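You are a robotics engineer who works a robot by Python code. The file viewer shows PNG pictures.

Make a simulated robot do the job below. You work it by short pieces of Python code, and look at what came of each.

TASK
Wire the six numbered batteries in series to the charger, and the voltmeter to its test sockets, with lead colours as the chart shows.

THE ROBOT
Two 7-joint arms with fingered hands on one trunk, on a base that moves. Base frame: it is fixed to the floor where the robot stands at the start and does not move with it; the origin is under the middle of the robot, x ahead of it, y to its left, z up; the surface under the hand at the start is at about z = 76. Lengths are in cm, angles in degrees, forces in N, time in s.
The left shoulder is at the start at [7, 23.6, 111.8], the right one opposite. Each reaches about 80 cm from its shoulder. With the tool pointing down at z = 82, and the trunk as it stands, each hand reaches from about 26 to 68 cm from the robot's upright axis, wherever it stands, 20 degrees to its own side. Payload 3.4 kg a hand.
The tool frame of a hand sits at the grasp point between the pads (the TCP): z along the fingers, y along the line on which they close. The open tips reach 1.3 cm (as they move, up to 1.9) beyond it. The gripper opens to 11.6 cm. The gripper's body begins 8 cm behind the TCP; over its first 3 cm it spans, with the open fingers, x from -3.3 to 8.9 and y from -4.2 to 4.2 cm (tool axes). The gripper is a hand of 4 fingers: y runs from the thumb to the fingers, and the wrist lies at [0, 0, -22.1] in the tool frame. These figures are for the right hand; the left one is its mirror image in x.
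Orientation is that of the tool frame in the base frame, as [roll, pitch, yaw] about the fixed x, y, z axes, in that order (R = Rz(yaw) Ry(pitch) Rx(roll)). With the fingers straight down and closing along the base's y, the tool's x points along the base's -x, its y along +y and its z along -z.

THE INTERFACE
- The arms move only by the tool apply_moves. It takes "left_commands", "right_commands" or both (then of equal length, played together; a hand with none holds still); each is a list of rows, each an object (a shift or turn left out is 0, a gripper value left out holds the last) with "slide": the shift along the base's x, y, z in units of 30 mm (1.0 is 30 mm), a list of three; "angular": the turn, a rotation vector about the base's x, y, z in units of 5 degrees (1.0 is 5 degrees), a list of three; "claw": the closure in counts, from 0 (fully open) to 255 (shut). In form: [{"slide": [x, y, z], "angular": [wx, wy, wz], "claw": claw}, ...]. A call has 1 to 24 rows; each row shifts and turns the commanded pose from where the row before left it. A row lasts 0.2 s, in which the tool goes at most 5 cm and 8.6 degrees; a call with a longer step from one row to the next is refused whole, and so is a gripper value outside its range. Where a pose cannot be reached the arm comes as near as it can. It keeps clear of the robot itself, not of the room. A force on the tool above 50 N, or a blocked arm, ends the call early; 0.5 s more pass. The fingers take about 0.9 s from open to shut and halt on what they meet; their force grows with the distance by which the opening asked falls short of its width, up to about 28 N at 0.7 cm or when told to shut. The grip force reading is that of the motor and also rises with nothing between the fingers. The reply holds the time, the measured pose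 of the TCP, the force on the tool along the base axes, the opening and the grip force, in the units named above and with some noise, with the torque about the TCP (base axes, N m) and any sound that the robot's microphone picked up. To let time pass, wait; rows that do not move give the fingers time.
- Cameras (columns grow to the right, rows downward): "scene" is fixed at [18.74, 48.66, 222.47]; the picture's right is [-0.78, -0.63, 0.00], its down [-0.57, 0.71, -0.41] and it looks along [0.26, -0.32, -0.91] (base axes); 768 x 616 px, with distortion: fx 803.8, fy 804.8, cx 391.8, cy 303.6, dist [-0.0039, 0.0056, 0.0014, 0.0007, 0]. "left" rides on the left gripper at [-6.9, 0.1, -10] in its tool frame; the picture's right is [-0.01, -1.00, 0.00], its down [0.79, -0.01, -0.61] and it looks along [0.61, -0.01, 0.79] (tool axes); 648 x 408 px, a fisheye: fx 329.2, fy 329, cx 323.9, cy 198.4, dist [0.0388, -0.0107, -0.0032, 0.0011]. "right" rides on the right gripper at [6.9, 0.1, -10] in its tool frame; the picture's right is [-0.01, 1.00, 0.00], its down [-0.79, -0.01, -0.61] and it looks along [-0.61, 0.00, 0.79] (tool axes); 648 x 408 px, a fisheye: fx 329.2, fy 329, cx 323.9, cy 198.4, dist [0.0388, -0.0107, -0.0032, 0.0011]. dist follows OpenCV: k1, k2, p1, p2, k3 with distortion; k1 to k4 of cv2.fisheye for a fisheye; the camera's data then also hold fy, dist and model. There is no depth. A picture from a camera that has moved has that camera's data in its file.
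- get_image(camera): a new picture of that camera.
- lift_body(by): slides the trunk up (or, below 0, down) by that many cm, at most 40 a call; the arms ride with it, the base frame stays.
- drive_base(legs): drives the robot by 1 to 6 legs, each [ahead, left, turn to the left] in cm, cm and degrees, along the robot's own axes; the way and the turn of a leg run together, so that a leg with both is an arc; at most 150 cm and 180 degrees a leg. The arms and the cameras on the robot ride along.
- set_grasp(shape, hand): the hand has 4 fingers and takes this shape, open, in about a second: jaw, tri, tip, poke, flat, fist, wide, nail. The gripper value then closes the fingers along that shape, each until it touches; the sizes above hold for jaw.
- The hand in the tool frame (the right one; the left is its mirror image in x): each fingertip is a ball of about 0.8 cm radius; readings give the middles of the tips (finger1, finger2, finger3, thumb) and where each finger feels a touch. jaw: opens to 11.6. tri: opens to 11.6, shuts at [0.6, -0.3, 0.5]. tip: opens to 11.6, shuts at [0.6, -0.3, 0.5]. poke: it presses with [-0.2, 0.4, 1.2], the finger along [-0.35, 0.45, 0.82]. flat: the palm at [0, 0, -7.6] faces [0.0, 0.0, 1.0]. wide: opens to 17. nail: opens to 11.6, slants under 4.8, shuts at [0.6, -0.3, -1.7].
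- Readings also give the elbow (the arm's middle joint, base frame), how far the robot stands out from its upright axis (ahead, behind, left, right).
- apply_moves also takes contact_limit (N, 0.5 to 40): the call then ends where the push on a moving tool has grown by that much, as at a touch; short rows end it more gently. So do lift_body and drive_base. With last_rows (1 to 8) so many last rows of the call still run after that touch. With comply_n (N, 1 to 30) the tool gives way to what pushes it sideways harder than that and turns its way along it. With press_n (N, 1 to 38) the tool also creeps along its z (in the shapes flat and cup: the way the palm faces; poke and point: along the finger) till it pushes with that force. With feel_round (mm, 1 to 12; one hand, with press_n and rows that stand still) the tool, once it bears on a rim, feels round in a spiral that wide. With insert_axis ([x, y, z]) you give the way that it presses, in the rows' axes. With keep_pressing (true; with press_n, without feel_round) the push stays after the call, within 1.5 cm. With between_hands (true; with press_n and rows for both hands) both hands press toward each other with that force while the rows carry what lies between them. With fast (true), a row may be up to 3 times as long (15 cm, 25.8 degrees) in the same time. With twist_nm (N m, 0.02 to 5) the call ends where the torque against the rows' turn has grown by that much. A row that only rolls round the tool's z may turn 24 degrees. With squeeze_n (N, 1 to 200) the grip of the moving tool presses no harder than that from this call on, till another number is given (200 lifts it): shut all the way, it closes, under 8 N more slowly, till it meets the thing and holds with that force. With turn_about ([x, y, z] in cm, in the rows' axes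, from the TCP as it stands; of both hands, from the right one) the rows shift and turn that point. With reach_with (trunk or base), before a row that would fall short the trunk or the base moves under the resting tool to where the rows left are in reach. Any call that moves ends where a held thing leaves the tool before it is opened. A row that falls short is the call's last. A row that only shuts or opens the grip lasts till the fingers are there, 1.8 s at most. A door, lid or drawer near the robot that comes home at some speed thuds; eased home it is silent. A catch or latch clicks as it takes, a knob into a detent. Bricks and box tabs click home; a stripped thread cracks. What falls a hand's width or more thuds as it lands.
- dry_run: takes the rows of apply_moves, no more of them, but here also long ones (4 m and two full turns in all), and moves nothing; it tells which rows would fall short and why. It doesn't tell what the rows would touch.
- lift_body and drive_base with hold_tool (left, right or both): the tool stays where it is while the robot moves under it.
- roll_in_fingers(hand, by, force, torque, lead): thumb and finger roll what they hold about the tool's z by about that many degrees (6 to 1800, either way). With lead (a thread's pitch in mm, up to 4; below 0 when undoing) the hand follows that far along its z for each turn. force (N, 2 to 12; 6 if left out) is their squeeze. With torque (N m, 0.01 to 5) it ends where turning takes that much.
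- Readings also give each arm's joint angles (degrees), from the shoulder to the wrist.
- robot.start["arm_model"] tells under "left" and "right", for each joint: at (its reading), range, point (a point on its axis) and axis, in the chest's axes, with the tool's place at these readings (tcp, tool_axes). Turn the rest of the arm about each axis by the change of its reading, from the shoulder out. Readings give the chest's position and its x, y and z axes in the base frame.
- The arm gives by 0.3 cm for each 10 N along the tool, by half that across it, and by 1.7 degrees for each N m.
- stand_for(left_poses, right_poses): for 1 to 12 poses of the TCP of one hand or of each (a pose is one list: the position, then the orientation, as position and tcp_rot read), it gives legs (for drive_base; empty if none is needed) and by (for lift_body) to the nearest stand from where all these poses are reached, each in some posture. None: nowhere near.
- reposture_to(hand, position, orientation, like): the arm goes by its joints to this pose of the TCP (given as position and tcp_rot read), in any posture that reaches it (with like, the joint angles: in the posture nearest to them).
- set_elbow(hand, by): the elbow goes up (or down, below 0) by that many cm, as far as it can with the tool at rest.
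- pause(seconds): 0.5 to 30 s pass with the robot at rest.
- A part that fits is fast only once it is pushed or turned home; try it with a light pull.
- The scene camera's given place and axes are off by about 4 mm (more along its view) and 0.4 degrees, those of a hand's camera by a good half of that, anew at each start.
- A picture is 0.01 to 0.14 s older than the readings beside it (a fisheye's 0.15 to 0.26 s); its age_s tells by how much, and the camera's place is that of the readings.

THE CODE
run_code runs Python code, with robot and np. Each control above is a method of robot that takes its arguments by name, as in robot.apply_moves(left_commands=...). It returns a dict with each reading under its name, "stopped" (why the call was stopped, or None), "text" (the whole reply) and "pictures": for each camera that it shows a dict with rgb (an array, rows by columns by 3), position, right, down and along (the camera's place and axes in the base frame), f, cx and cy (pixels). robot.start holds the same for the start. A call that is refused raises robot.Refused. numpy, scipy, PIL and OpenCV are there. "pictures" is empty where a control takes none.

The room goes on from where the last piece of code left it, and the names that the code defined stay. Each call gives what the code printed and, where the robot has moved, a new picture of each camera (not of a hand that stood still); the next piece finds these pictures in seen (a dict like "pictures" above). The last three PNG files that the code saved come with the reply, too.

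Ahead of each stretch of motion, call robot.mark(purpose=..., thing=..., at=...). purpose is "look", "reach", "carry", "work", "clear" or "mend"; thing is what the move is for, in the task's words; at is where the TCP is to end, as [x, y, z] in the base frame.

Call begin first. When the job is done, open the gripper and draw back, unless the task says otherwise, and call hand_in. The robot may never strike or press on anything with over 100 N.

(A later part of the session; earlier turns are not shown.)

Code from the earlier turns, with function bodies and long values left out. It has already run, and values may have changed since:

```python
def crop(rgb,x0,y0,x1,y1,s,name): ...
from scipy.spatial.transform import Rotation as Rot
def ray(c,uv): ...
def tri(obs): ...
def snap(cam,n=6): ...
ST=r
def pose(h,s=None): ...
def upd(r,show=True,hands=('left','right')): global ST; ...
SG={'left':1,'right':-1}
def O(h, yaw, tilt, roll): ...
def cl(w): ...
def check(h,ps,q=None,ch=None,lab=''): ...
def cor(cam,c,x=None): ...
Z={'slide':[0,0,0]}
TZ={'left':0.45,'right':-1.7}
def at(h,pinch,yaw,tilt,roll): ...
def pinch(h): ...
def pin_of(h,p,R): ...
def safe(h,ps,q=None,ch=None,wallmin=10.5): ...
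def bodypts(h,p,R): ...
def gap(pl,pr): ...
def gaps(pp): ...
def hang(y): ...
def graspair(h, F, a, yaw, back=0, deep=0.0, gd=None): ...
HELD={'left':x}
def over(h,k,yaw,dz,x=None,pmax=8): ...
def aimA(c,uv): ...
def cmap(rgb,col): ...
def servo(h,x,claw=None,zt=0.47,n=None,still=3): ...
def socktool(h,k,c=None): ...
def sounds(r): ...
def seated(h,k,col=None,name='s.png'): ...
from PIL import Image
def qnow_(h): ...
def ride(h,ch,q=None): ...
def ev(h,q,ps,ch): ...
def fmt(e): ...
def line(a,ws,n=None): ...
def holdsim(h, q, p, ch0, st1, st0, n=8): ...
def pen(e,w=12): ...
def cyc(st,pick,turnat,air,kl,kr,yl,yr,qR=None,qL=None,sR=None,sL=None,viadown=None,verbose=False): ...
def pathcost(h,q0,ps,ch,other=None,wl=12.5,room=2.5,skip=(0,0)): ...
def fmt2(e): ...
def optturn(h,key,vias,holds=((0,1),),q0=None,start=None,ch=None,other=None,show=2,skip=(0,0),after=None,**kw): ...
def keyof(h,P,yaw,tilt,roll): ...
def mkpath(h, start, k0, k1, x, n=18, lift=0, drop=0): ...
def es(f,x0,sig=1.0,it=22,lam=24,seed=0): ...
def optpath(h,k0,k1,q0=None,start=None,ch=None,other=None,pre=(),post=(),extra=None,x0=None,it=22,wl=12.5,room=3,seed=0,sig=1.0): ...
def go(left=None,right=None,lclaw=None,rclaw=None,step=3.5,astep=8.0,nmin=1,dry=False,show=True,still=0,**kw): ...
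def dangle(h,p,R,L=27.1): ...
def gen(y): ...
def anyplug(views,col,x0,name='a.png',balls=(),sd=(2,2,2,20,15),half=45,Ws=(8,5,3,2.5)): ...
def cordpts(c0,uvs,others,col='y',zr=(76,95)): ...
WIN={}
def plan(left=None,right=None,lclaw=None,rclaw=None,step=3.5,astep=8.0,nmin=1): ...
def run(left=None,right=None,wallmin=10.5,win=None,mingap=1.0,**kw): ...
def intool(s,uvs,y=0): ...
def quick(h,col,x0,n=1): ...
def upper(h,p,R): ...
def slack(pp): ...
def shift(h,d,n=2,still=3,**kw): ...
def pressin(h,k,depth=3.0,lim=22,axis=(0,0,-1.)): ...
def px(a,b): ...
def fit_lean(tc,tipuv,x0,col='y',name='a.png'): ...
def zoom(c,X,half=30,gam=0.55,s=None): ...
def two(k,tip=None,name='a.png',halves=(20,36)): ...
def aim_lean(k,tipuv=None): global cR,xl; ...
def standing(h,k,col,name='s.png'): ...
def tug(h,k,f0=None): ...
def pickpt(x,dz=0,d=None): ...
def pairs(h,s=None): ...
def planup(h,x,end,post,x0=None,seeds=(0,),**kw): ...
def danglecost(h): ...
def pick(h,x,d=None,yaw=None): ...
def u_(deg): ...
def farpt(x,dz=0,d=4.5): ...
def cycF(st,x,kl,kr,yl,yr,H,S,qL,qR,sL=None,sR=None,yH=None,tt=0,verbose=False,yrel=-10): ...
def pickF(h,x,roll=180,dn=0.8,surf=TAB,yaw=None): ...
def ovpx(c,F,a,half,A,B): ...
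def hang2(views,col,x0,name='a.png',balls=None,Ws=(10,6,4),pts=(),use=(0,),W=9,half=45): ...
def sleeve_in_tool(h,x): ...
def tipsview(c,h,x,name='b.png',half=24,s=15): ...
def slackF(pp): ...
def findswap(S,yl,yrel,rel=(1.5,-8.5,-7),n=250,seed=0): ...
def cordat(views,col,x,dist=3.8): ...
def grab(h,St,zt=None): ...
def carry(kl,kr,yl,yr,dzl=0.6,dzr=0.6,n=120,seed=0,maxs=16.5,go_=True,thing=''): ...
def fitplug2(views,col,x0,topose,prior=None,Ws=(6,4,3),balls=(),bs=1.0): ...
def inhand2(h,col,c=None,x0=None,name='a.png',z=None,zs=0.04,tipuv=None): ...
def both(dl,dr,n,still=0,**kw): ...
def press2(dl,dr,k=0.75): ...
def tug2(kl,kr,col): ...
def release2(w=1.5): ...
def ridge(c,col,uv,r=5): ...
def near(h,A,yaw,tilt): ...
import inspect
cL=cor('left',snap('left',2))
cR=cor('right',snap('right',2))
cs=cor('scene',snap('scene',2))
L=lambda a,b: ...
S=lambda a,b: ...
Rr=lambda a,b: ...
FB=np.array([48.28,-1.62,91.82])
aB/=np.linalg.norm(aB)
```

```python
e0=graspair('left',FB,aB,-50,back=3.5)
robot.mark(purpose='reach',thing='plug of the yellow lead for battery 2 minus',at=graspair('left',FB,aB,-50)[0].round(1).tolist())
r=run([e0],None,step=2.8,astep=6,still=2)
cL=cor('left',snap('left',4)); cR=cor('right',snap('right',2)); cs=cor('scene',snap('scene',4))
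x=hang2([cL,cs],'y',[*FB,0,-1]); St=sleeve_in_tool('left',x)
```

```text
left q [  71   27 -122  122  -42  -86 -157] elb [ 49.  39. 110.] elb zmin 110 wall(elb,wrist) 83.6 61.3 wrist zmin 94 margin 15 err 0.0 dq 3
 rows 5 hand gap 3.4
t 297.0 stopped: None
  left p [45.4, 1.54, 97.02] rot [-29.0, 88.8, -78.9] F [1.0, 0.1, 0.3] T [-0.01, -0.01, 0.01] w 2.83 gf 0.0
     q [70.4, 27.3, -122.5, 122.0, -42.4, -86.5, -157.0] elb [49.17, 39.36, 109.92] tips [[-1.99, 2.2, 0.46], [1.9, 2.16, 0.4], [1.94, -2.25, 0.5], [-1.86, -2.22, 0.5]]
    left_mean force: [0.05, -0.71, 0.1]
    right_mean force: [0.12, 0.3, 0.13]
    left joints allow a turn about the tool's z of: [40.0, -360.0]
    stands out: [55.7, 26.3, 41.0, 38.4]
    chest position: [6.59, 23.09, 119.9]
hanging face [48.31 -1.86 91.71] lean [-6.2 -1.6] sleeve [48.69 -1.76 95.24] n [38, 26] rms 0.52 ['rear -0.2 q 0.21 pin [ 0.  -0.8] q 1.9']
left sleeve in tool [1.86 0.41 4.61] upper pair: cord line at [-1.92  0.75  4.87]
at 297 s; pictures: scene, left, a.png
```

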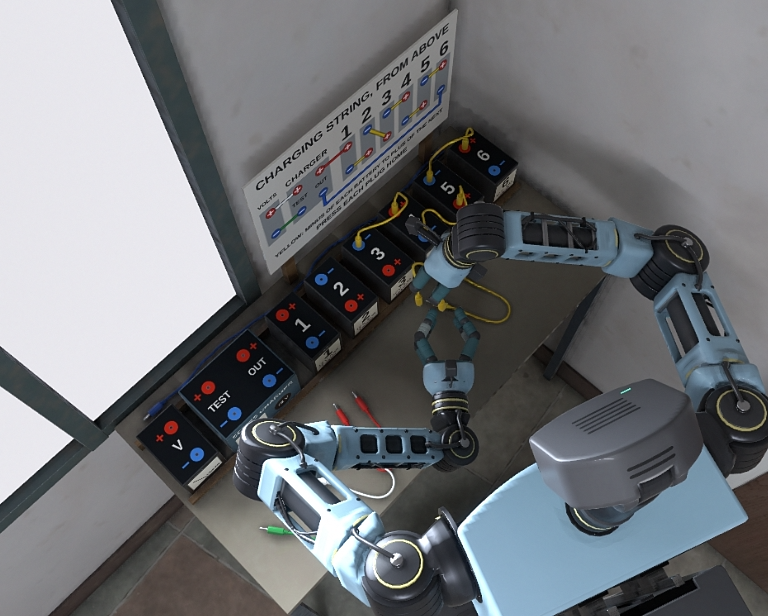

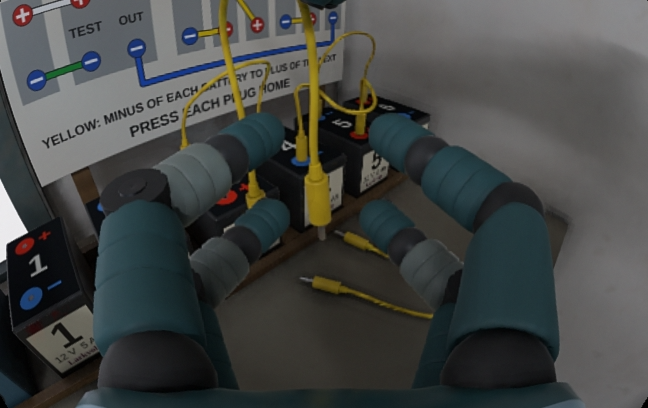

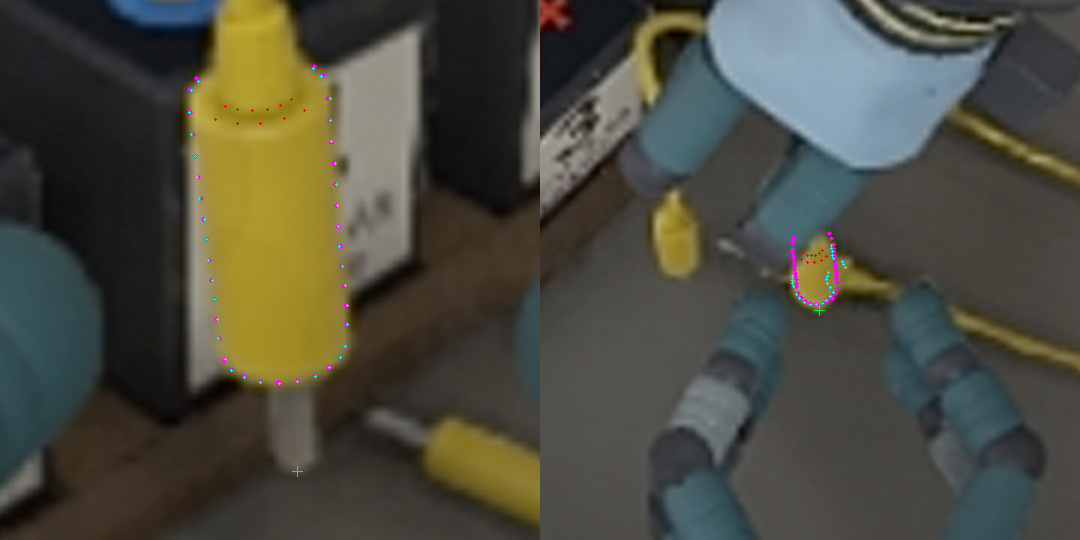

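```python
S_,b=cordat([cL],'y',x); print(S_,b)
Fm,am=hang(x); b=np.array([-0.09,-0.04,-1]); b/=np.linalg.norm(b)
Sm=(S_+np.array([48.5,-1.6,95.3]))/2
e1=graspair('left',Sm+b*3.55,b,-50)
r=run([e1],None,step=2.0,astep=5,still=2)
cL=cor('left',snap('left',4)); cs=cor('scene',snap('scene',4))
x=hang2([cL,cs],'y',x); St=sleeve_in_tool('left',x); tipsview(cL,'left',x,half=60,s=7)
```

```text
cord [([48.82, -1.76, 96.18], [1.0]), ([48.87, -1.8, 97.13], [1.0]), ([48.85, -1.84, 98.09], [1.1]), ([48.87, -1.84, 99.04], [1.1])]
[48.69 -1.76 95.24] [-0.05  0.02 -1.  ]
 left q [  72   27 -118  117  -36  -79 -152] elb [ 49.  39. 111.] elb zmin 110 wall(elb,wrist) 83.2 58.9 wrist zmin 97 margin 17 err 0.0 dq 3
 rows 3 hand gap 1.5
t 298.2 stopped: None
  left p [48.48, -1.12, 97.19] rot [-105.5, 84.2, -155.6] F [-0.1, 0.6, 0.0] T [0.05, -0.01, 0.01] w 2.83 gf 0.1
     q [72.0, 27.3, -117.7, 117.4, -36.3, -78.3, -152.0] elb [49.52, 39.02, 111.01] tips [[-1.99, 2.2, 0.46], [1.9, 2.16, 0.4], [1.94, -2.25, 0.5], [-1.86, -2.22, 0.5]]
    left_mean force: [-0.39, -0.46, 0.2]
    right_mean force: [0.45, 0.02, -0.54]
    left joints allow a turn about the tool's z of: [50.0, -360.0]
    stands out: [55.8, 26.3, 40.8, 38.4]
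    chest position: [6.57, 23.11, 120.0]
hanging face [48.37 -1.81 91.73] lean [-4.7 -2.8] sleeve [48.66 -1.64 95.27] n [38, 26] rms 0.63 ['rear -0.2 q 0.24 pin [ 0.2 -0.2] q 1.8']
left sleeve in tool [ 1.92 -0.    0.57] upper pair: cord line at [-1.88 -0.01  0.52]
at 298 s; pictures: scene, left, a.png, b.png
```

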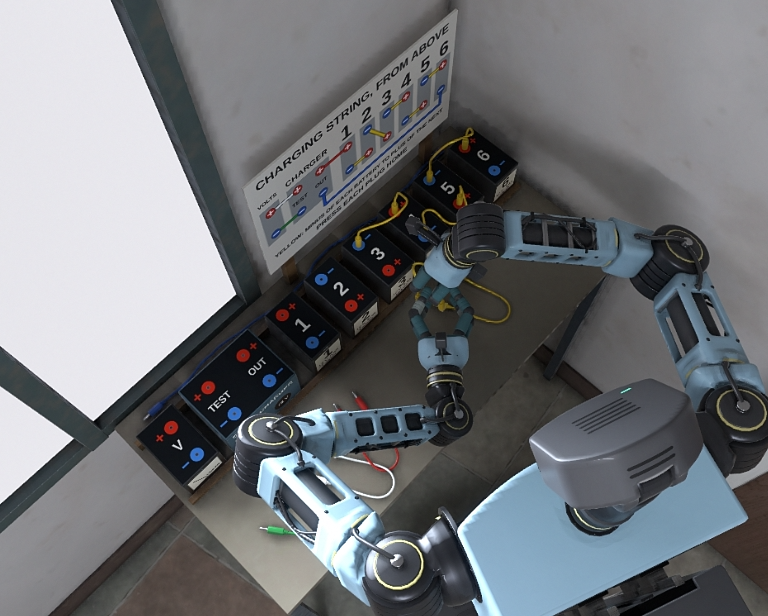

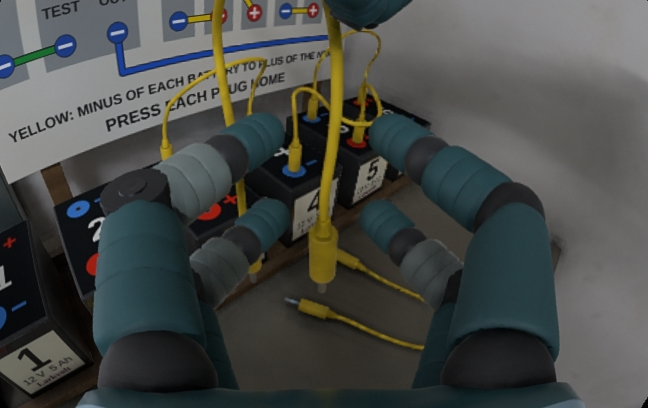

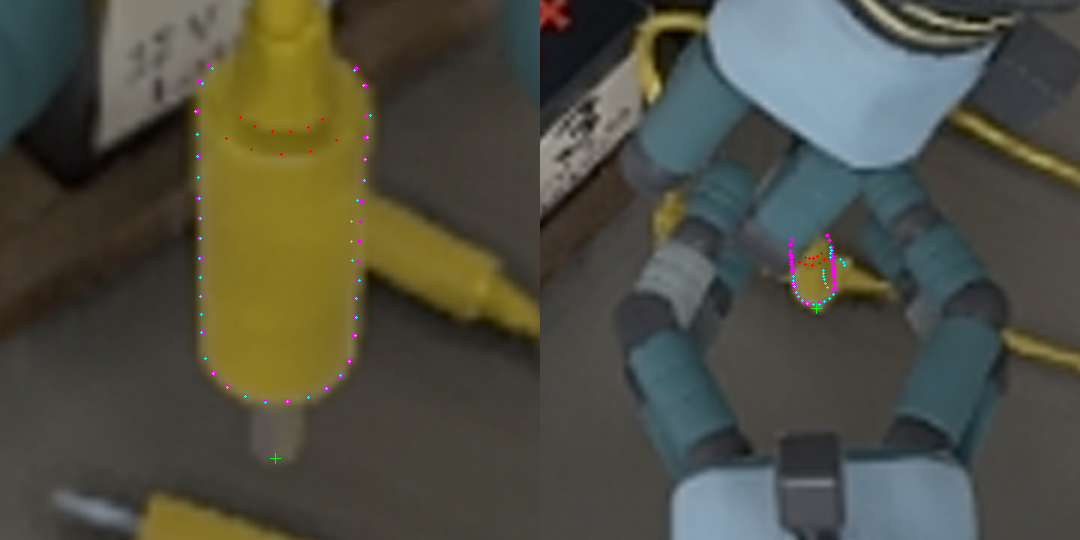

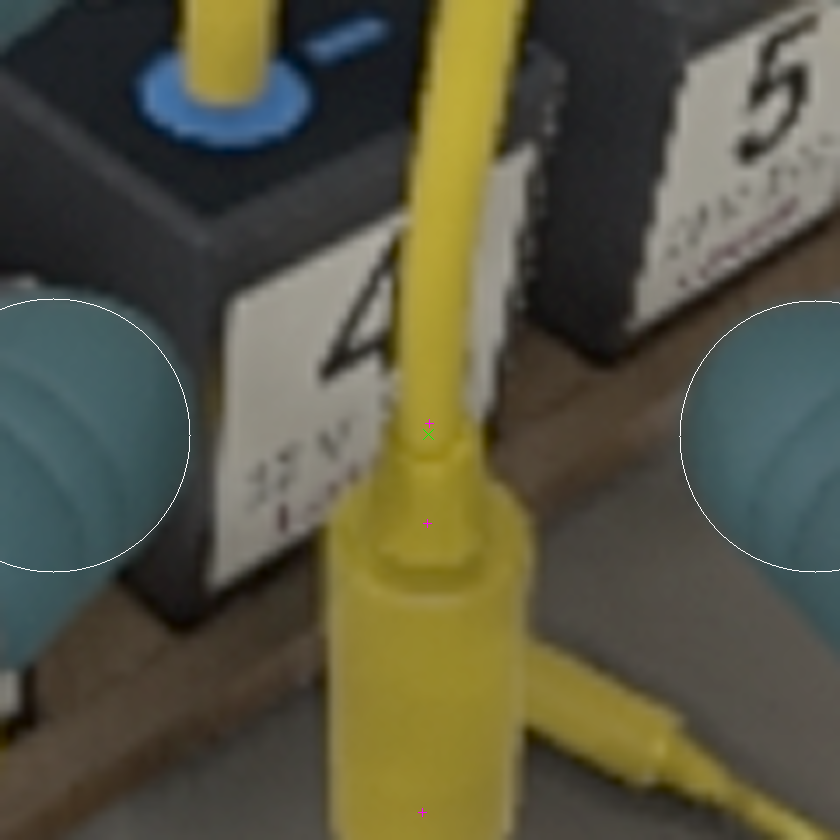

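```python
r=grab('left',St)
HELD['left'],tc=inhand2('left','y',x0=[3.5,0,0.5,0,0])
print(pinch('left'),upper('left',*pose('left')),upper('right',*pose('right')),pinch('right'))
```

```text
moved [ 0.01 -0.02 -0.02] (1.72, 1.77) [None, [1.94, 0.37, 0.54], [2.06, -0.25, 0.56], None] [[-1.96, 1.03, 0.52], [1.86, 1.02, 0.49], [1.88, -0.7, 0.48], [-1.88, -0.74, 0.61]] []
left in hand: d 3.58 y 0.07 z 0.55 yaw -3.1 pitch -1.6 tip [ 7.07 -0.2   0.4 ] n 29 rms 0.40 bias 0.24 rear shift 0.4 q 0.23 pin off [0.   0.25] q 2.2
[48.59 -1.54 95.28] [48.95 -1.38 99.06] [ 51.82  -1.18 104.85] [ 48.24  -1.67 103.69]
at 301 s; pictures: scene, left
```

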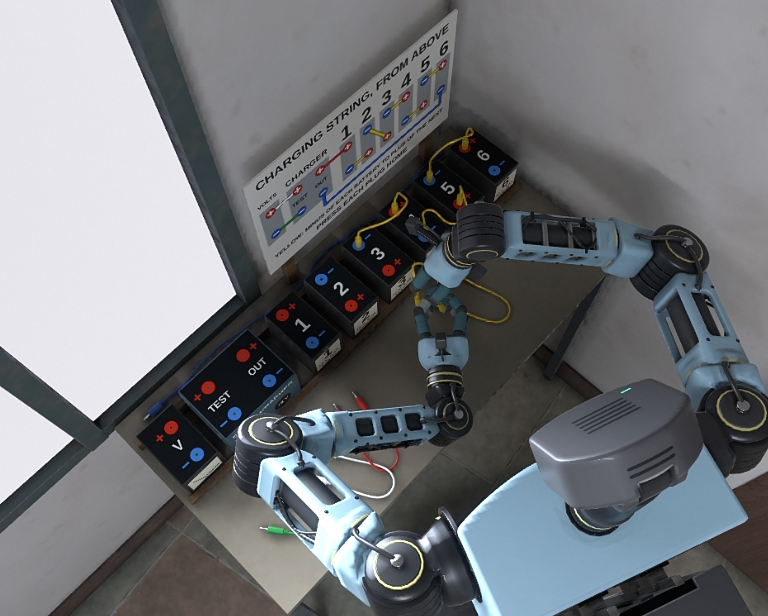

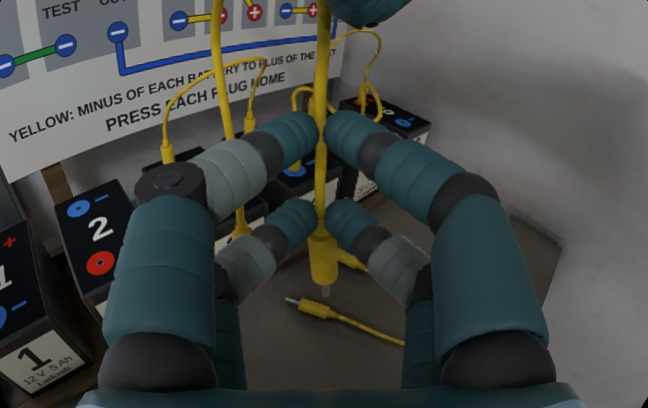

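```python
S=np.array([53,5,103.]); le=at('left',S,-35,90,180); U=upper('left',*le)
for rel,yr in [((1.4,-5.1,3.5),-20),((1.4,-5.1,3.5),-5),((2.5,-4.7,3.5),-10),((0.5,-5.5,3.0),-10),((2.0,-4.0,4.6),-5)]:
    re=near('right',U+rel,yr,18); out,pp,n=plan([le],[re],step=2.2,astep=6)
    print(rel,yr,n,gaps(pp).round(1),slack(pp).round(1)); safe('right',pp['right']); 
safe('left',pp['left'])
```

```text
(1.4, -5.1, 3.5) -20 5 [1.6 2.3 1.9 1.4 1.  0.9] [6.5 6.  5.7 5.7 5.9 6.3]
 right q [  84   10  -66   86   65 -104  151] elb [ 25. -15. 118.] elb zmin 115 wall(elb,wrist) 22.9 41.9 wrist zmin 124 margin 11 err 0.0 dq 6
(1.4, -5.1, 3.5) -5 5 [1.6 2.1 1.9 1.5 1.3 1.5] [6.5 6.  5.7 5.7 5.9 6.3]
 right q [  84   13  -65   88   68 -100  135] elb [ 24. -17. 118.] elb zmin 115 wall(elb,wrist) 22.7 41.9 wrist zmin 124 margin 15 err 0.0 dq 2
(2.5, -4.7, 3.5) -10 5 [1.6 2.3 1.9 1.4 1.  0.9] [6.5 6.1 5.9 5.8 6.  6.4]
 right q [  84   10  -66   84   67 -101  139] elb [ 25. -16. 118.] elb zmin 115 wall(elb,wrist) 23.0 41.9 wrist zmin 124 margin 14 err 0.0 dq 3
(0.5, -5.5, 3.0) -10 5 [1.6 2.  1.7 1.3 1.3 1.6] [6.5 5.8 5.5 5.4 5.7 6.3]
 right q [  83   14  -66   91   67 -102  141] elb [ 24. -17. 118.] elb zmin 115 wall(elb,wrist) 22.7 41.9 wrist zmin 124 margin 13 err 0.0 dq 4
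(2.0, -4.0, 4.6) -5 5 [1.6 2.2 2.4 2.1 1.9 1.8] [6.5 6.2 6.1 6.1 6.2 6.4]
 right q [  85   10  -65   85   69 -101  135] elb [ 25. -16. 119.] elb zmin 116 wall(elb,wrist) 22.9 41.9 wrist zmin 124 margin 14 err 0.0 dq 3
 left q [  78   35 -112  131  -26  -93 -165] elb [ 50.  42. 114.] elb zmin 112 wall(elb,wrist) 84.1 59.1 wrist zmin 98 margin 7 err 0.0 dq 3
at 301 s; pictures: none, as the robot has not moved
```

```python
le=at('left',S,-40,90,180); U=upper('left',*le); re=near('right',U+[1.1,-4.7,4.2],-5,18)
robot.mark(purpose='carry',thing='yellow lead for batteries 2 and 3',at=le[0].round(1).tolist())
r=run([le],[re],step=1.8,astep=5)
print(pairs('left'),pairs('right'))
r=upd(robot.apply_moves(right_commands=[{'claw':cl(3.0)}]+[Z]*2),False); print(sounds(r),pairs('left'),r['left_touch'] if 'left_touch' in r else None)
```

```text
left q [  81   40 -115  132  -28  -86 -163] elb [ 50.  44. 115.] elb zmin 112 wall(elb,wrist) 84.1 59.1 wrist zmin 98 margin 9 err 0.0 dq 3
 right q [  84   13  -65   88   69 -101  136] elb [ 24. -17. 118.] elb zmin 115 wall(elb,wrist) 22.6 41.9 wrist zmin 124 margin 14 err 0.0 dq 2
 rows 7 hand gap 1.6
t 302.8 stopped: None
  left p [52.89, 5.17, 104.89] rot [166.3, 89.7, 126.4] F [-0.5, -1.2, 0.4] T [0.0, 0.0, 0.02] w 0.0 gf 15.1
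     q [81.0, 39.0, -115.1, 131.8, -27.9, -86.1, -162.7] elb [50.3, 43.99, 115.33] tips [[-1.96, 1.03, 0.52], [1.86, 1.02, 0.49], [1.88, -0.7, 0.48], [-1.89, -0.61, 0.6]]
  right p [53.02, 0.45, 108.87] rot [-179.6, -17.7, -4.8] F [0.2, 0.4, -0.4] T [-0.03, 0.03, 0.03] w 0.0 gf 11.9
     q [83.5, 12.8, -64.4, 88.1, 68.5, -101.4, 135.4] elb [24.01, -16.79, 118.26] tips [[1.89, 0.9, -1.75], [-1.86, 0.47, -1.76], [-1.91, -0.47, -1.64], [1.94, -0.69, -1.72]]
    left_touch: [-, [1.85, 0.38, 0.53], [2.04, -0.25, 0.51], -]
    left joints allow a turn about the tool's z of: [40.0, -360.0]
    right joints allow a turn about the tool's z of: [40.0, -310.0]
    stands out: [57.5, 26.3, 45.9, 34.0]
    chest position: [6.62, 23.01, 120.07]
(1.72, 1.64) (0.94, 1.59)
[] (1.72, 1.64) [None, [1.89, 0.45, 0.55], [1.92, -0.17, 0.51], None]
at 304 s; pictures: scene, right, left
```

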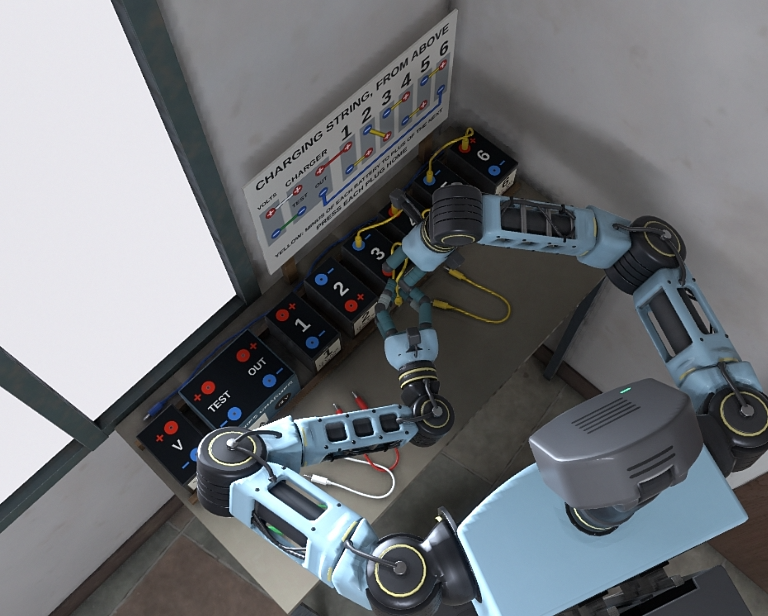

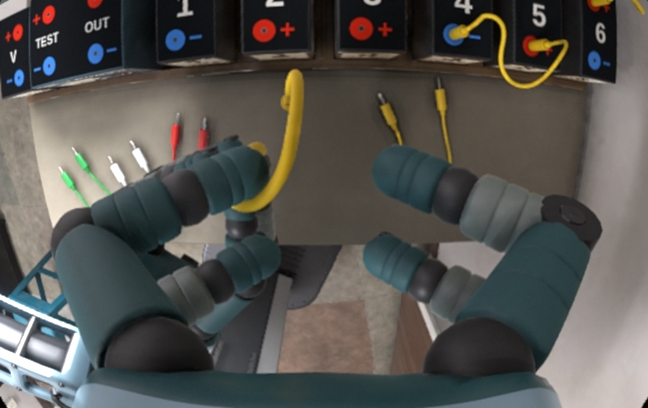

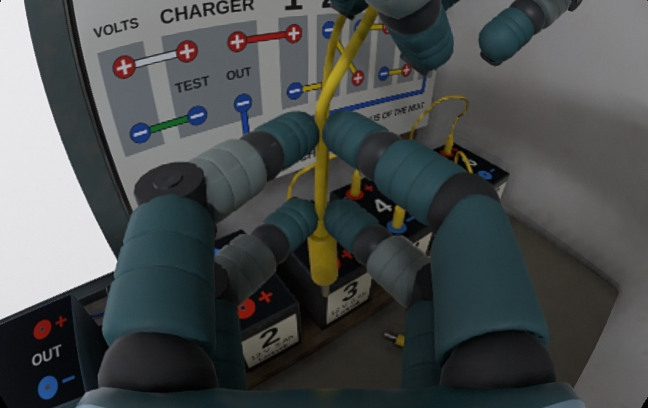

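```python
cL=cor('left',snap('left',3)); cR=cor('right',snap('right',3)); cs=cor('scene',snap('scene',3))
crop(cL['rgb'],230,0,460,240,4,'a.png'); crop(cR['rgb'],170,40,400,290,4,'b.png'); crop(cs['rgb'],360,220,460,330,9,'c.png')
p_,R_=pose('right'); print([ (p_+R_@t).round(1) for t in np.array(ST['right_fingertips'])], upper('left',*pose('left')),ST.get('right_touch'))
```

```text
[array([ 54.1,  -1.9, 111.2]), array([ 50.5,  -1.6, 109.9]), array([ 50.9,   3. , 109.9]), array([ 54.5,   2.7, 111.2])] [ 53.21   4.91 106.77] None
at 304 s; pictures: a.png, b.png, c.png
```

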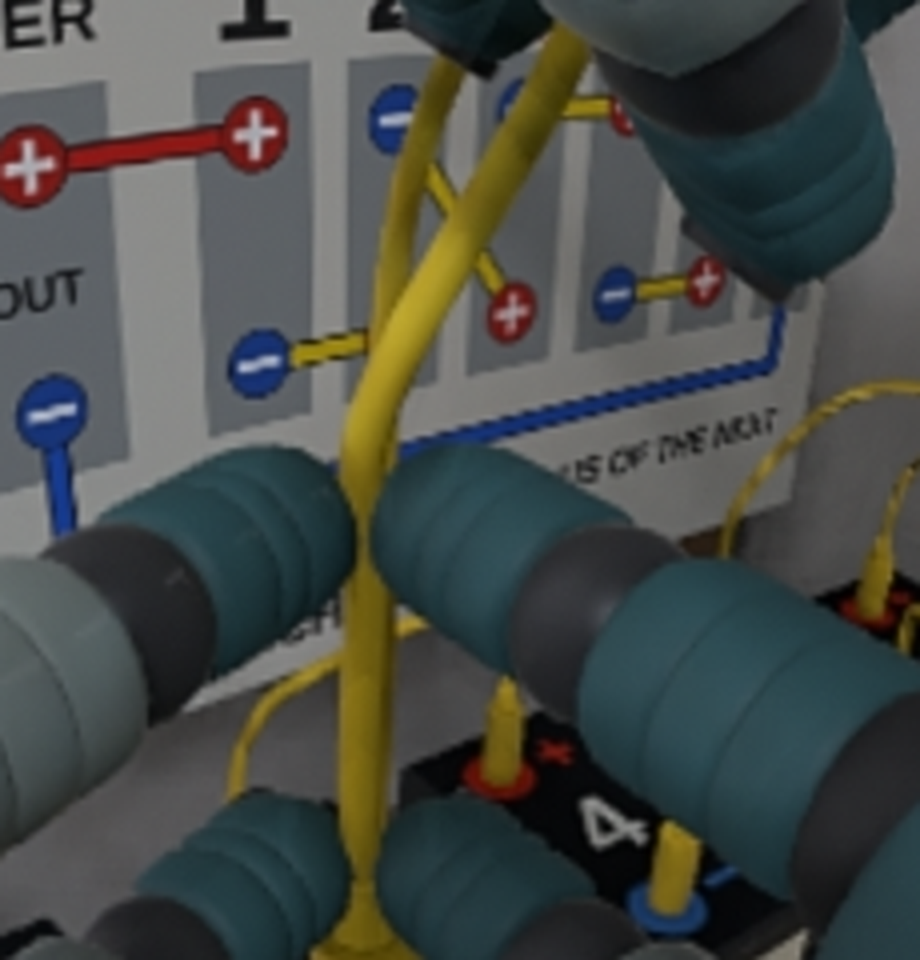

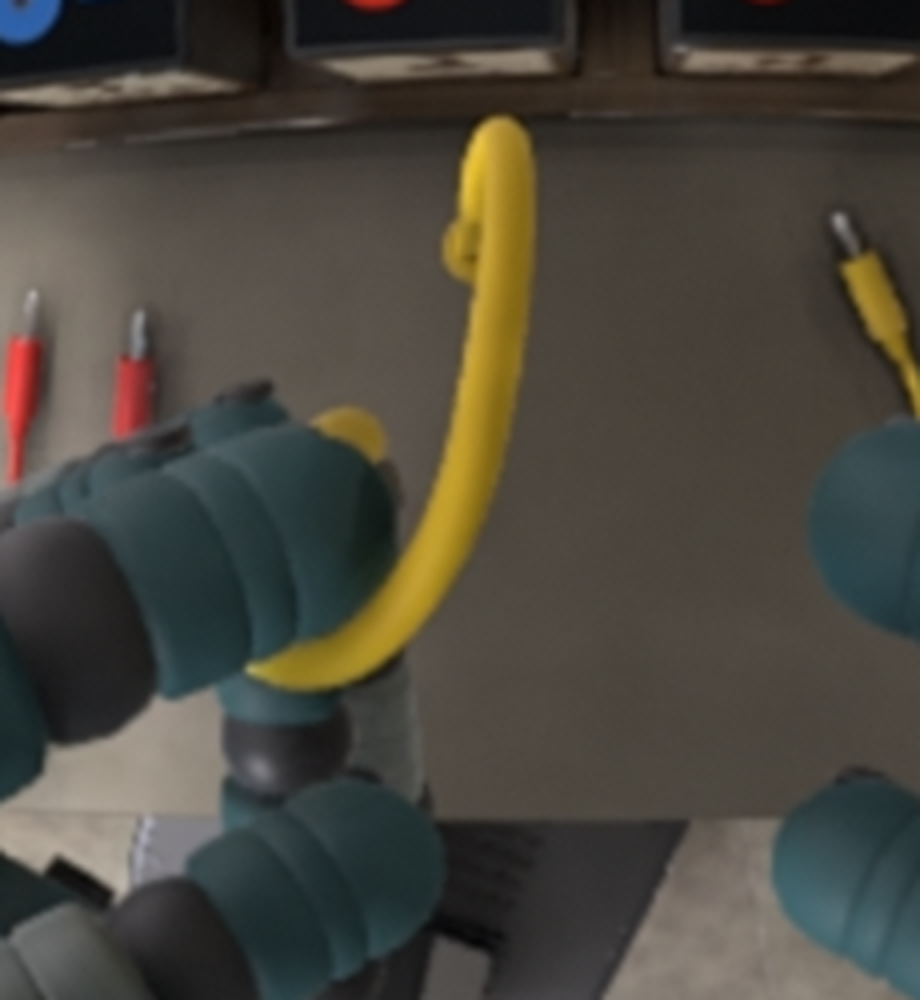

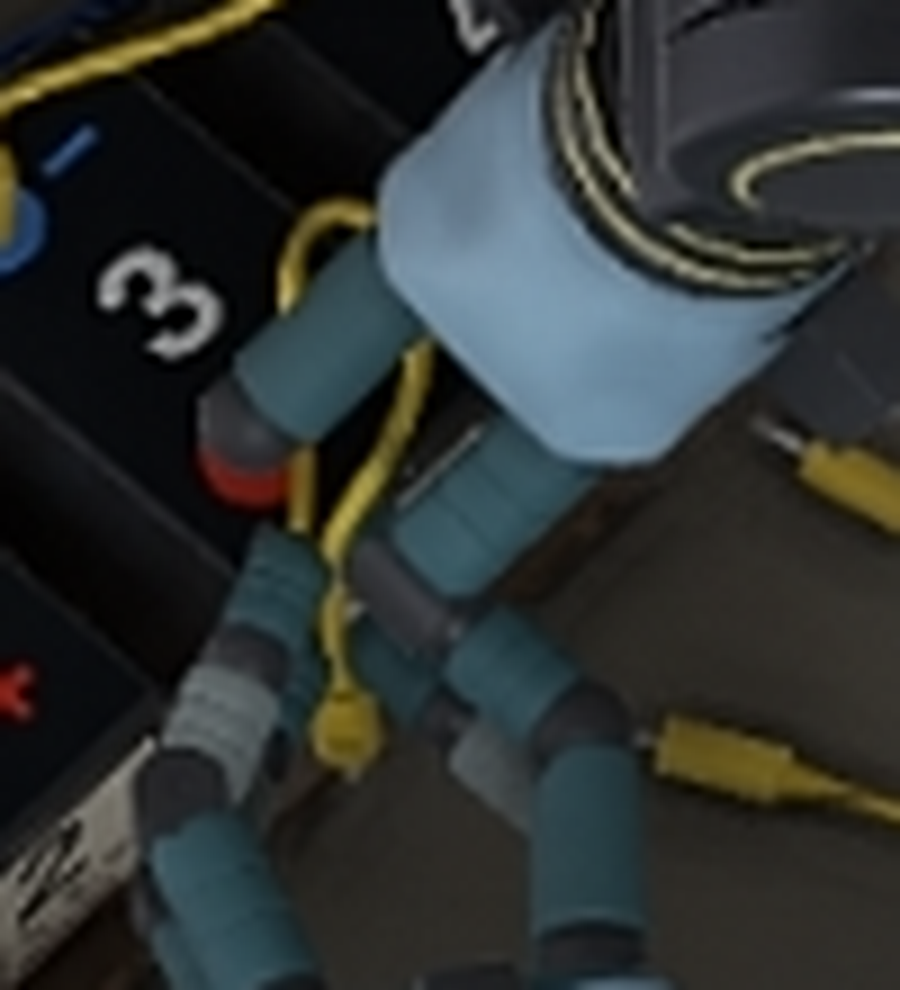

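```python
p_,R_=pose('right'); robot.mark(purpose='clear',thing='cord of the yellow lead',at=(p_+[0,1.5,3.2]).round(1).tolist())
r=run(None,[(p_+[0,1.5,3.2],R_)],rclaw=lambda t:cl(3+3.2*t),step=0.9,nmin=4,still=3)
print(sounds(r),pairs('left'),r.get('left_touch'))
```

```text
right q [  87    9  -63   85   71 -104  136] elb [ 25. -15. 120.] elb zmin 119 wall(elb,wrist) 25.9 45.0 wrist zmin 130 margin 11 err 0.0 dq 1
 rows 4 hand gap 2.0
t 305.6 stopped: None
  right p [52.99, 2.03, 112.04] rot [-179.6, -17.8, -4.8] F [-1.1, -1.3, 0.0] T [-0.03, -0.04, 0.01] w 6.2 gf 0.1
     q [88.3, 9.5, -63.8, 85.2, 71.6, -103.6, 136.7] elb [25.17, -15.43, 120.3] tips [[1.86, 3.87, -0.48], [-1.84, 3.87, -0.47], [-1.88, -3.9, -0.51], [1.92, -3.87, -0.38]]
    left_mean force: [0.16, -0.04, -0.24]
    left_touch: [-, [1.85, 0.35, 0.48], [2.01, -0.19, 0.48], -]
    right_mean force: [0.34, 0.03, 0.35]
    right joints allow a turn about the tool's z of: [40.0, -310.0]
    stands out: [56.7, 26.3, 45.9, 32.5]
    chest position: [6.55, 23.05, 119.84]
[] (1.72, 1.64) [None, [1.85, 0.35, 0.48], [2.01, -0.19, 0.48], None]
at 306 s; pictures: scene, right, left
```

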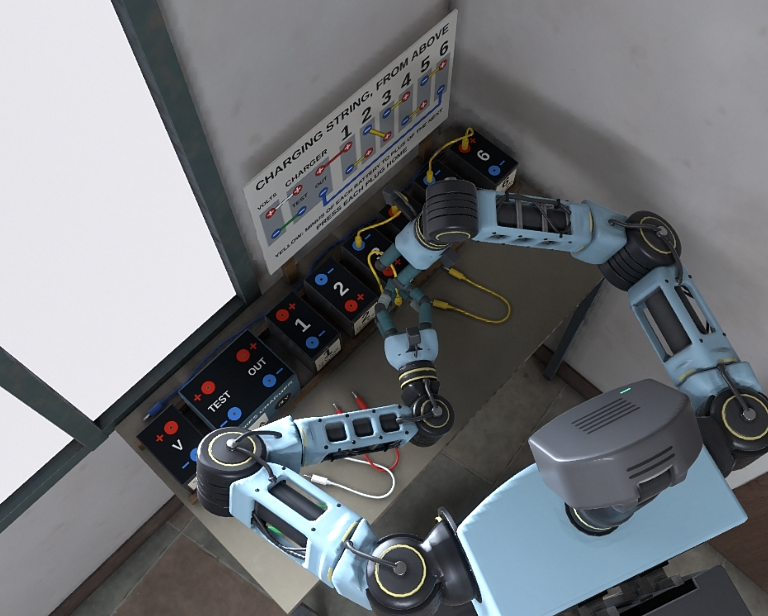

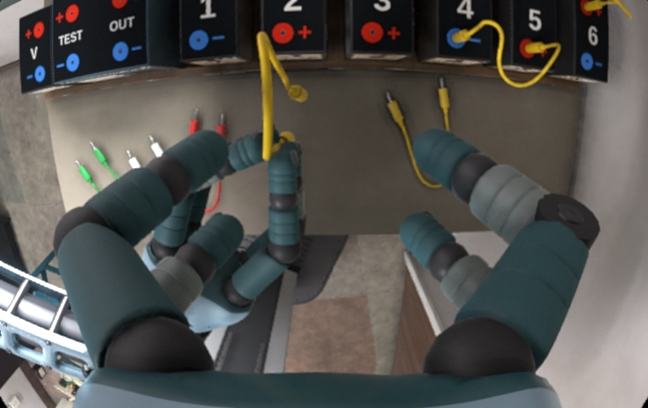

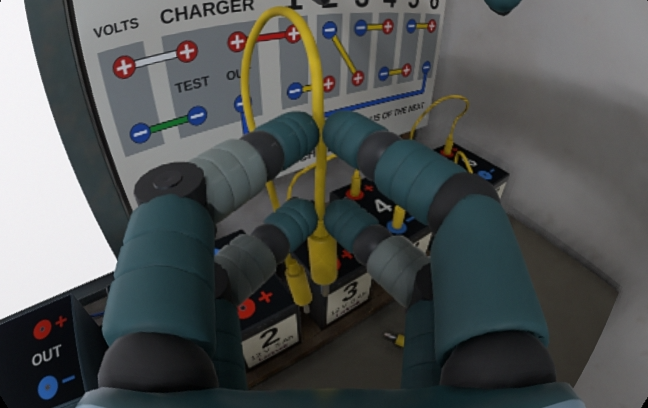

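```python
import time; time.sleep(2.5)
cL=cor('left',snap('left',3)); cR=cor('right',snap('right',3)); cs=cor('scene',snap('scene',3))
Image.fromarray(cL['rgb']).resize((1296,816)).save('a.png'); Image.fromarray(cR['rgb']).resize((1296,816)).save('b.png'); crop(cs['rgb'],340,220,460,350,7,'c.png')
```

```text
at 307 s; pictures: a.png, b.png, c.png
```

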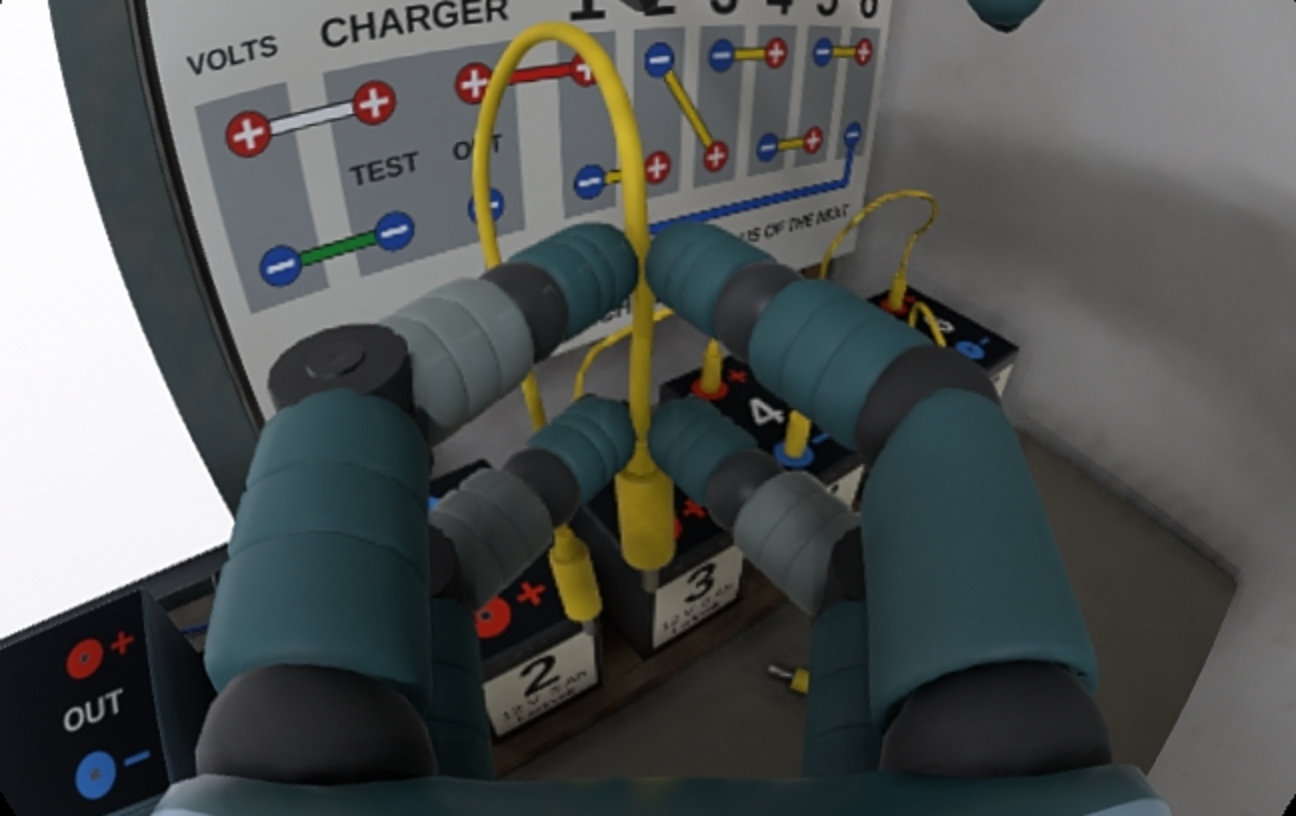

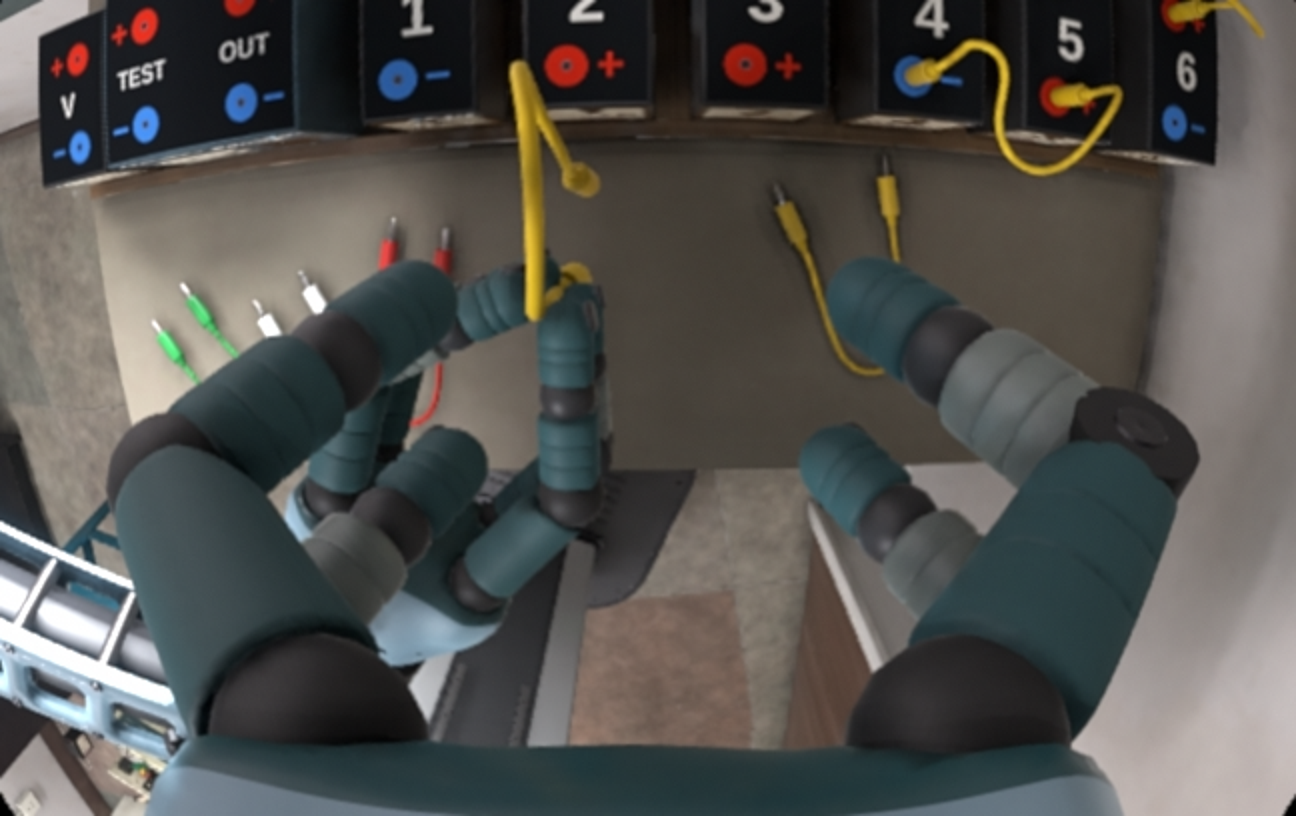

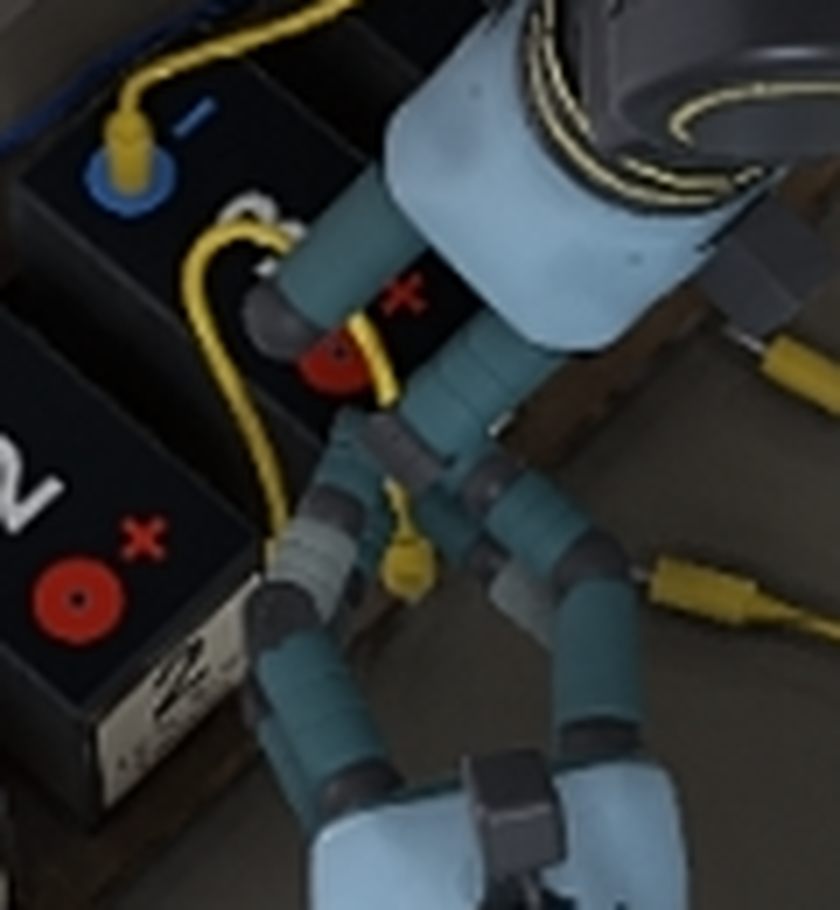

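```python
X,res=tri([(cL,np.array([569,553])/2),(cR,np.array([579,177])/2)]); print(X,res)
x2=hang2([cL,cR],'y',[*(X-[0,0,2.75]),-5,0]); S2,b2=cordat([cL,cR,cs],'y',x2); print(S2,b2)
print('apex',tri([(cL,np.array([550,30])/2),(cs,np.array([340+245/7,220+232/7]))]))
```

```text
[56.63  4.8  95.45] [0.20101486814815583, 0.20101486814814548]
hanging face [56.4   4.88 92.86] lean [-8.5 -2.5] sleeve [56.93  5.03 96.37] n [38, 40] rms 0.66 ['rear 0.0 q 0.13 pin [-0.2 -0.5] q 1.4']
cord [([56.89, 4.9, 97.34], [0.0, 1.2, 31.9]), ([56.88, 4.79, 98.3], [-0.0, 1.2, 27.4]), ([56.73, 4.61, 99.27], [-0.1, 1.2, 6.5]), ([56.77, 4.55, 100.18], [-0.1, 1.2, 1.9])]
[56.93  5.03 96.37] [ 0.04  0.13 -0.99]
apex (array([ 57.95,   4.06, 110.  ]), [0.32122103922815715, 0.3212210392281613])
at 307 s; pictures: a.png
```

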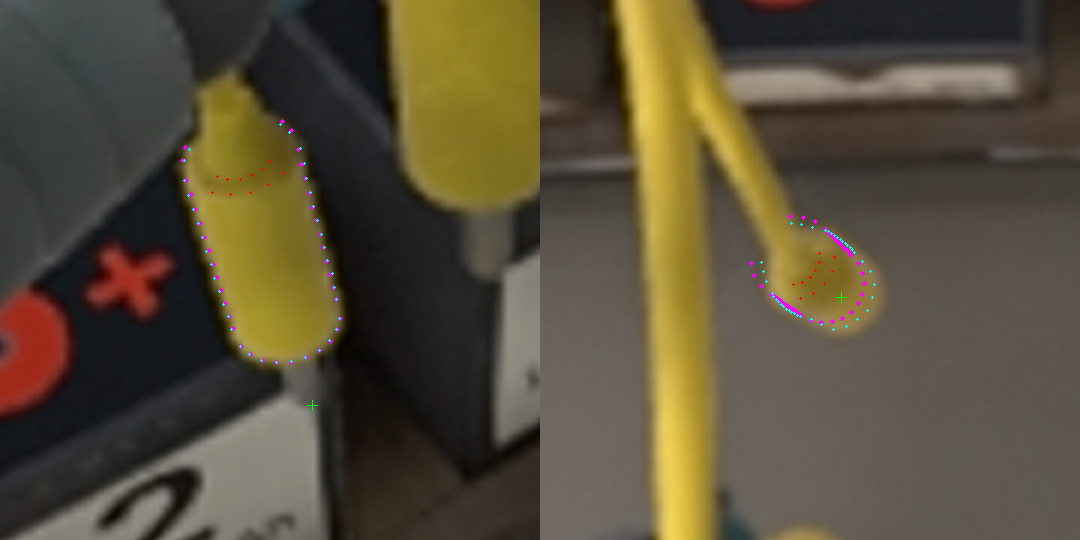

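```python
pL,RL=pose('left'); P0=pinch('left'); Rx=Rot.from_rotvec([np.radians(22),0,0]).as_matrix(); Rl=Rx@RL
le=(P0-Rl@np.array([1.9*SG['left'],0,TZ['left']]),Rl)
TZ['right']=-1.72
pR,RR=pose('right')
wr=[(pR+[-0.3,-7,0.6],O('right',-3,24,180)),at('right',[48.5,-10,105],2,52,180),at('right',[45.5,-7.5,97],6,80,180),at('right',[44.5,-3.5,94.5],8,90,180)]
WIN.update({'left':(0.3,0.75)}); out,pp,n=plan([le],wr,step=3.2,astep=8); WIN.clear()
print(n,gaps(pp).round(1)); safe('left',pp['left']); safe('right',pp['right'])
H=np.array([[53,-1.5,z] for z in np.arange(89,109,1.)])
print([round(float((np.linalg.norm(bodypts('right',*x)[0][:,None]-H[None],axis=2).min(1)-bodypts('right',*x)[1]).min()),1) for x in pp['right']])
```

```text
11 [3.8 5.4 7.1 5.8 4.3 3.9 4.5 3.6 3.  3.8 3.7 4.4]
 left q [ 106   30 -124  134    5  -85 -169] elb [ 50.  40. 125.] elb zmin 115 wall(elb,wrist) 84.1 60.8 wrist zmin 105 margin 2 err 0.0 dq 6
 right q [ -4  39 -38 123 -48 -13 166] elb [ -5. -16.  97.] elb zmin 97 wall(elb,wrist) 14.2 32.7 wrist zmin 97 margin 6 err 0.0 dq 23
[5.2, 5.0, 5.2, 4.7, 4.9, 3.7, 4.0, 5.1, 6.5, 7.1, 7.3, 7.8]
at 307 s; pictures: none, as the robot has not moved
```

```python
def trial(S,yl,tx,ty,yr,back=8,pr=True):
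    S=np.array(S,float); Rl=Rot.from_rotvec(np.radians([tx,ty,0])).as_matrix()@O('left',yl,90,180); le=(S-Rl@np.array([1.9*SG['left'],0,TZ['left']]),Rl)
    dn=np.array([ty,-tx,0.]); dn/=np.linalg.norm(dn); G=S+dn*6.3+[0,0,-8.5]; f=np.array([np.cos(np.radians(yr)),np.sin(np.radians(yr)),0]); E=G-f*back+[0,-1,0]
    wr=[(pR+[0,-7,0.6],O('right',-3,24,180)),at('right',E+[2,-6,10.5],yr*0.3,52,180),at('right',E+[0.5,-3,3],yr*0.8,80,180),at('right',E,yr,90,180)]
    win={'left':(0.3,0.8)}; WIN.update(win); out,pp,n=plan([le],wr,step=3.2,astep=8); WIN.clear()
    print(S,yl,tx,ty,yr,n,gaps(pp).round(1),'at grasp %.1f'%gap(le,at('right',G,yr,90,180))); safe('left',pp['left']); safe('right',pp['right']); return le,wr,win
for a in [([60,6,104],-40,20,0,8),([60,6,104],-42,20,-4,14),([62,7,104],-40,20,-3,10),([62,7,105],-45,20,-3,4)]: trial(*a)
```

```text
[ 60.   6. 104.] -40 20 0 8 11 [3.8 5.5 7.1 6.2 4.8 3.9 3.9 3.1 2.  2.8 2.9 3.8] at grasp 2.7
 left q [ 107   40 -126  128    0  -71 -171] elb [ 50.  45. 125.] elb zmin 115 wall(elb,wrist) 88.4 62.6 wrist zmin 105 margin 1 err 0.0 dq 6
 right q [ 15  32 -48 111 -38 -17 159] elb [  3. -16.  97.] elb zmin 97 wall(elb,wrist) 16.6 34.6 wrist zmin 98 margin 13 err 0.0 dq 22
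[ 60.   6. 104.] -42 20 -4 14 11 [3.8 5.5 7.2 6.3 4.8 4.2 4.6 3.9 3.2 4.1 4.8 5.3] at grasp 1.6
 left q [ 107   41 -128  129   -6  -69 -171] elb [ 50.  45. 125.] elb zmin 115 wall(elb,wrist) 88.4 62.6 wrist zmin 105 margin 1 err 0.0 dq 6
 right q [ 14  35 -44 111 -21  -8 145] elb [  2. -17.  97.] elb zmin 97 wall(elb,wrist) 15.9 33.1 wrist zmin 98 margin 13 err 0.0 dq 17
[ 62.   7. 104.] -40 20 -3 10 11 [3.8 5.5 7.1 6.1 4.8 3.8 3.7 3.  2.2 3.3 3.8 4.5] at grasp 1.9
 left q [ 107   43 -128  127   -6  -68 -171] elb [ 50.  46. 125.] elb zmin 115 wall(elb,wrist) 88.4 62.6 wrist zmin 105 margin 1 err 0.0 dq 7
 right q [ 17  30 -48 108 -33 -15 155] elb [  4. -16.  97.] elb zmin 97 wall(elb,wrist) 17.2 35.3 wrist zmin 98 margin 13 err 0.0 dq 21
[ 62.   7. 105.] -45 20 -3 4 11 [3.8 5.5 7.1 6.2 4.8 3.7 3.3 2.4 1.7 2.9 3.2 4.1] at grasp 2.4
 left q [ 112   47 -131  128   -5  -59 -171] elb [ 49.  48. 126.] elb zmin 115 wall(elb,wrist) 88.4 62.6 wrist zmin 105 margin 1 err 0.0 dq 7
 right q [ 24  32 -58 111 -43 -29 169] elb [  6. -17.  98.] elb zmin 98 wall(elb,wrist) 17.6 36.6 wrist zmin 99 margin 3 err 0.0 dq 24
at 307 s; pictures: none, as the robot has not moved
```

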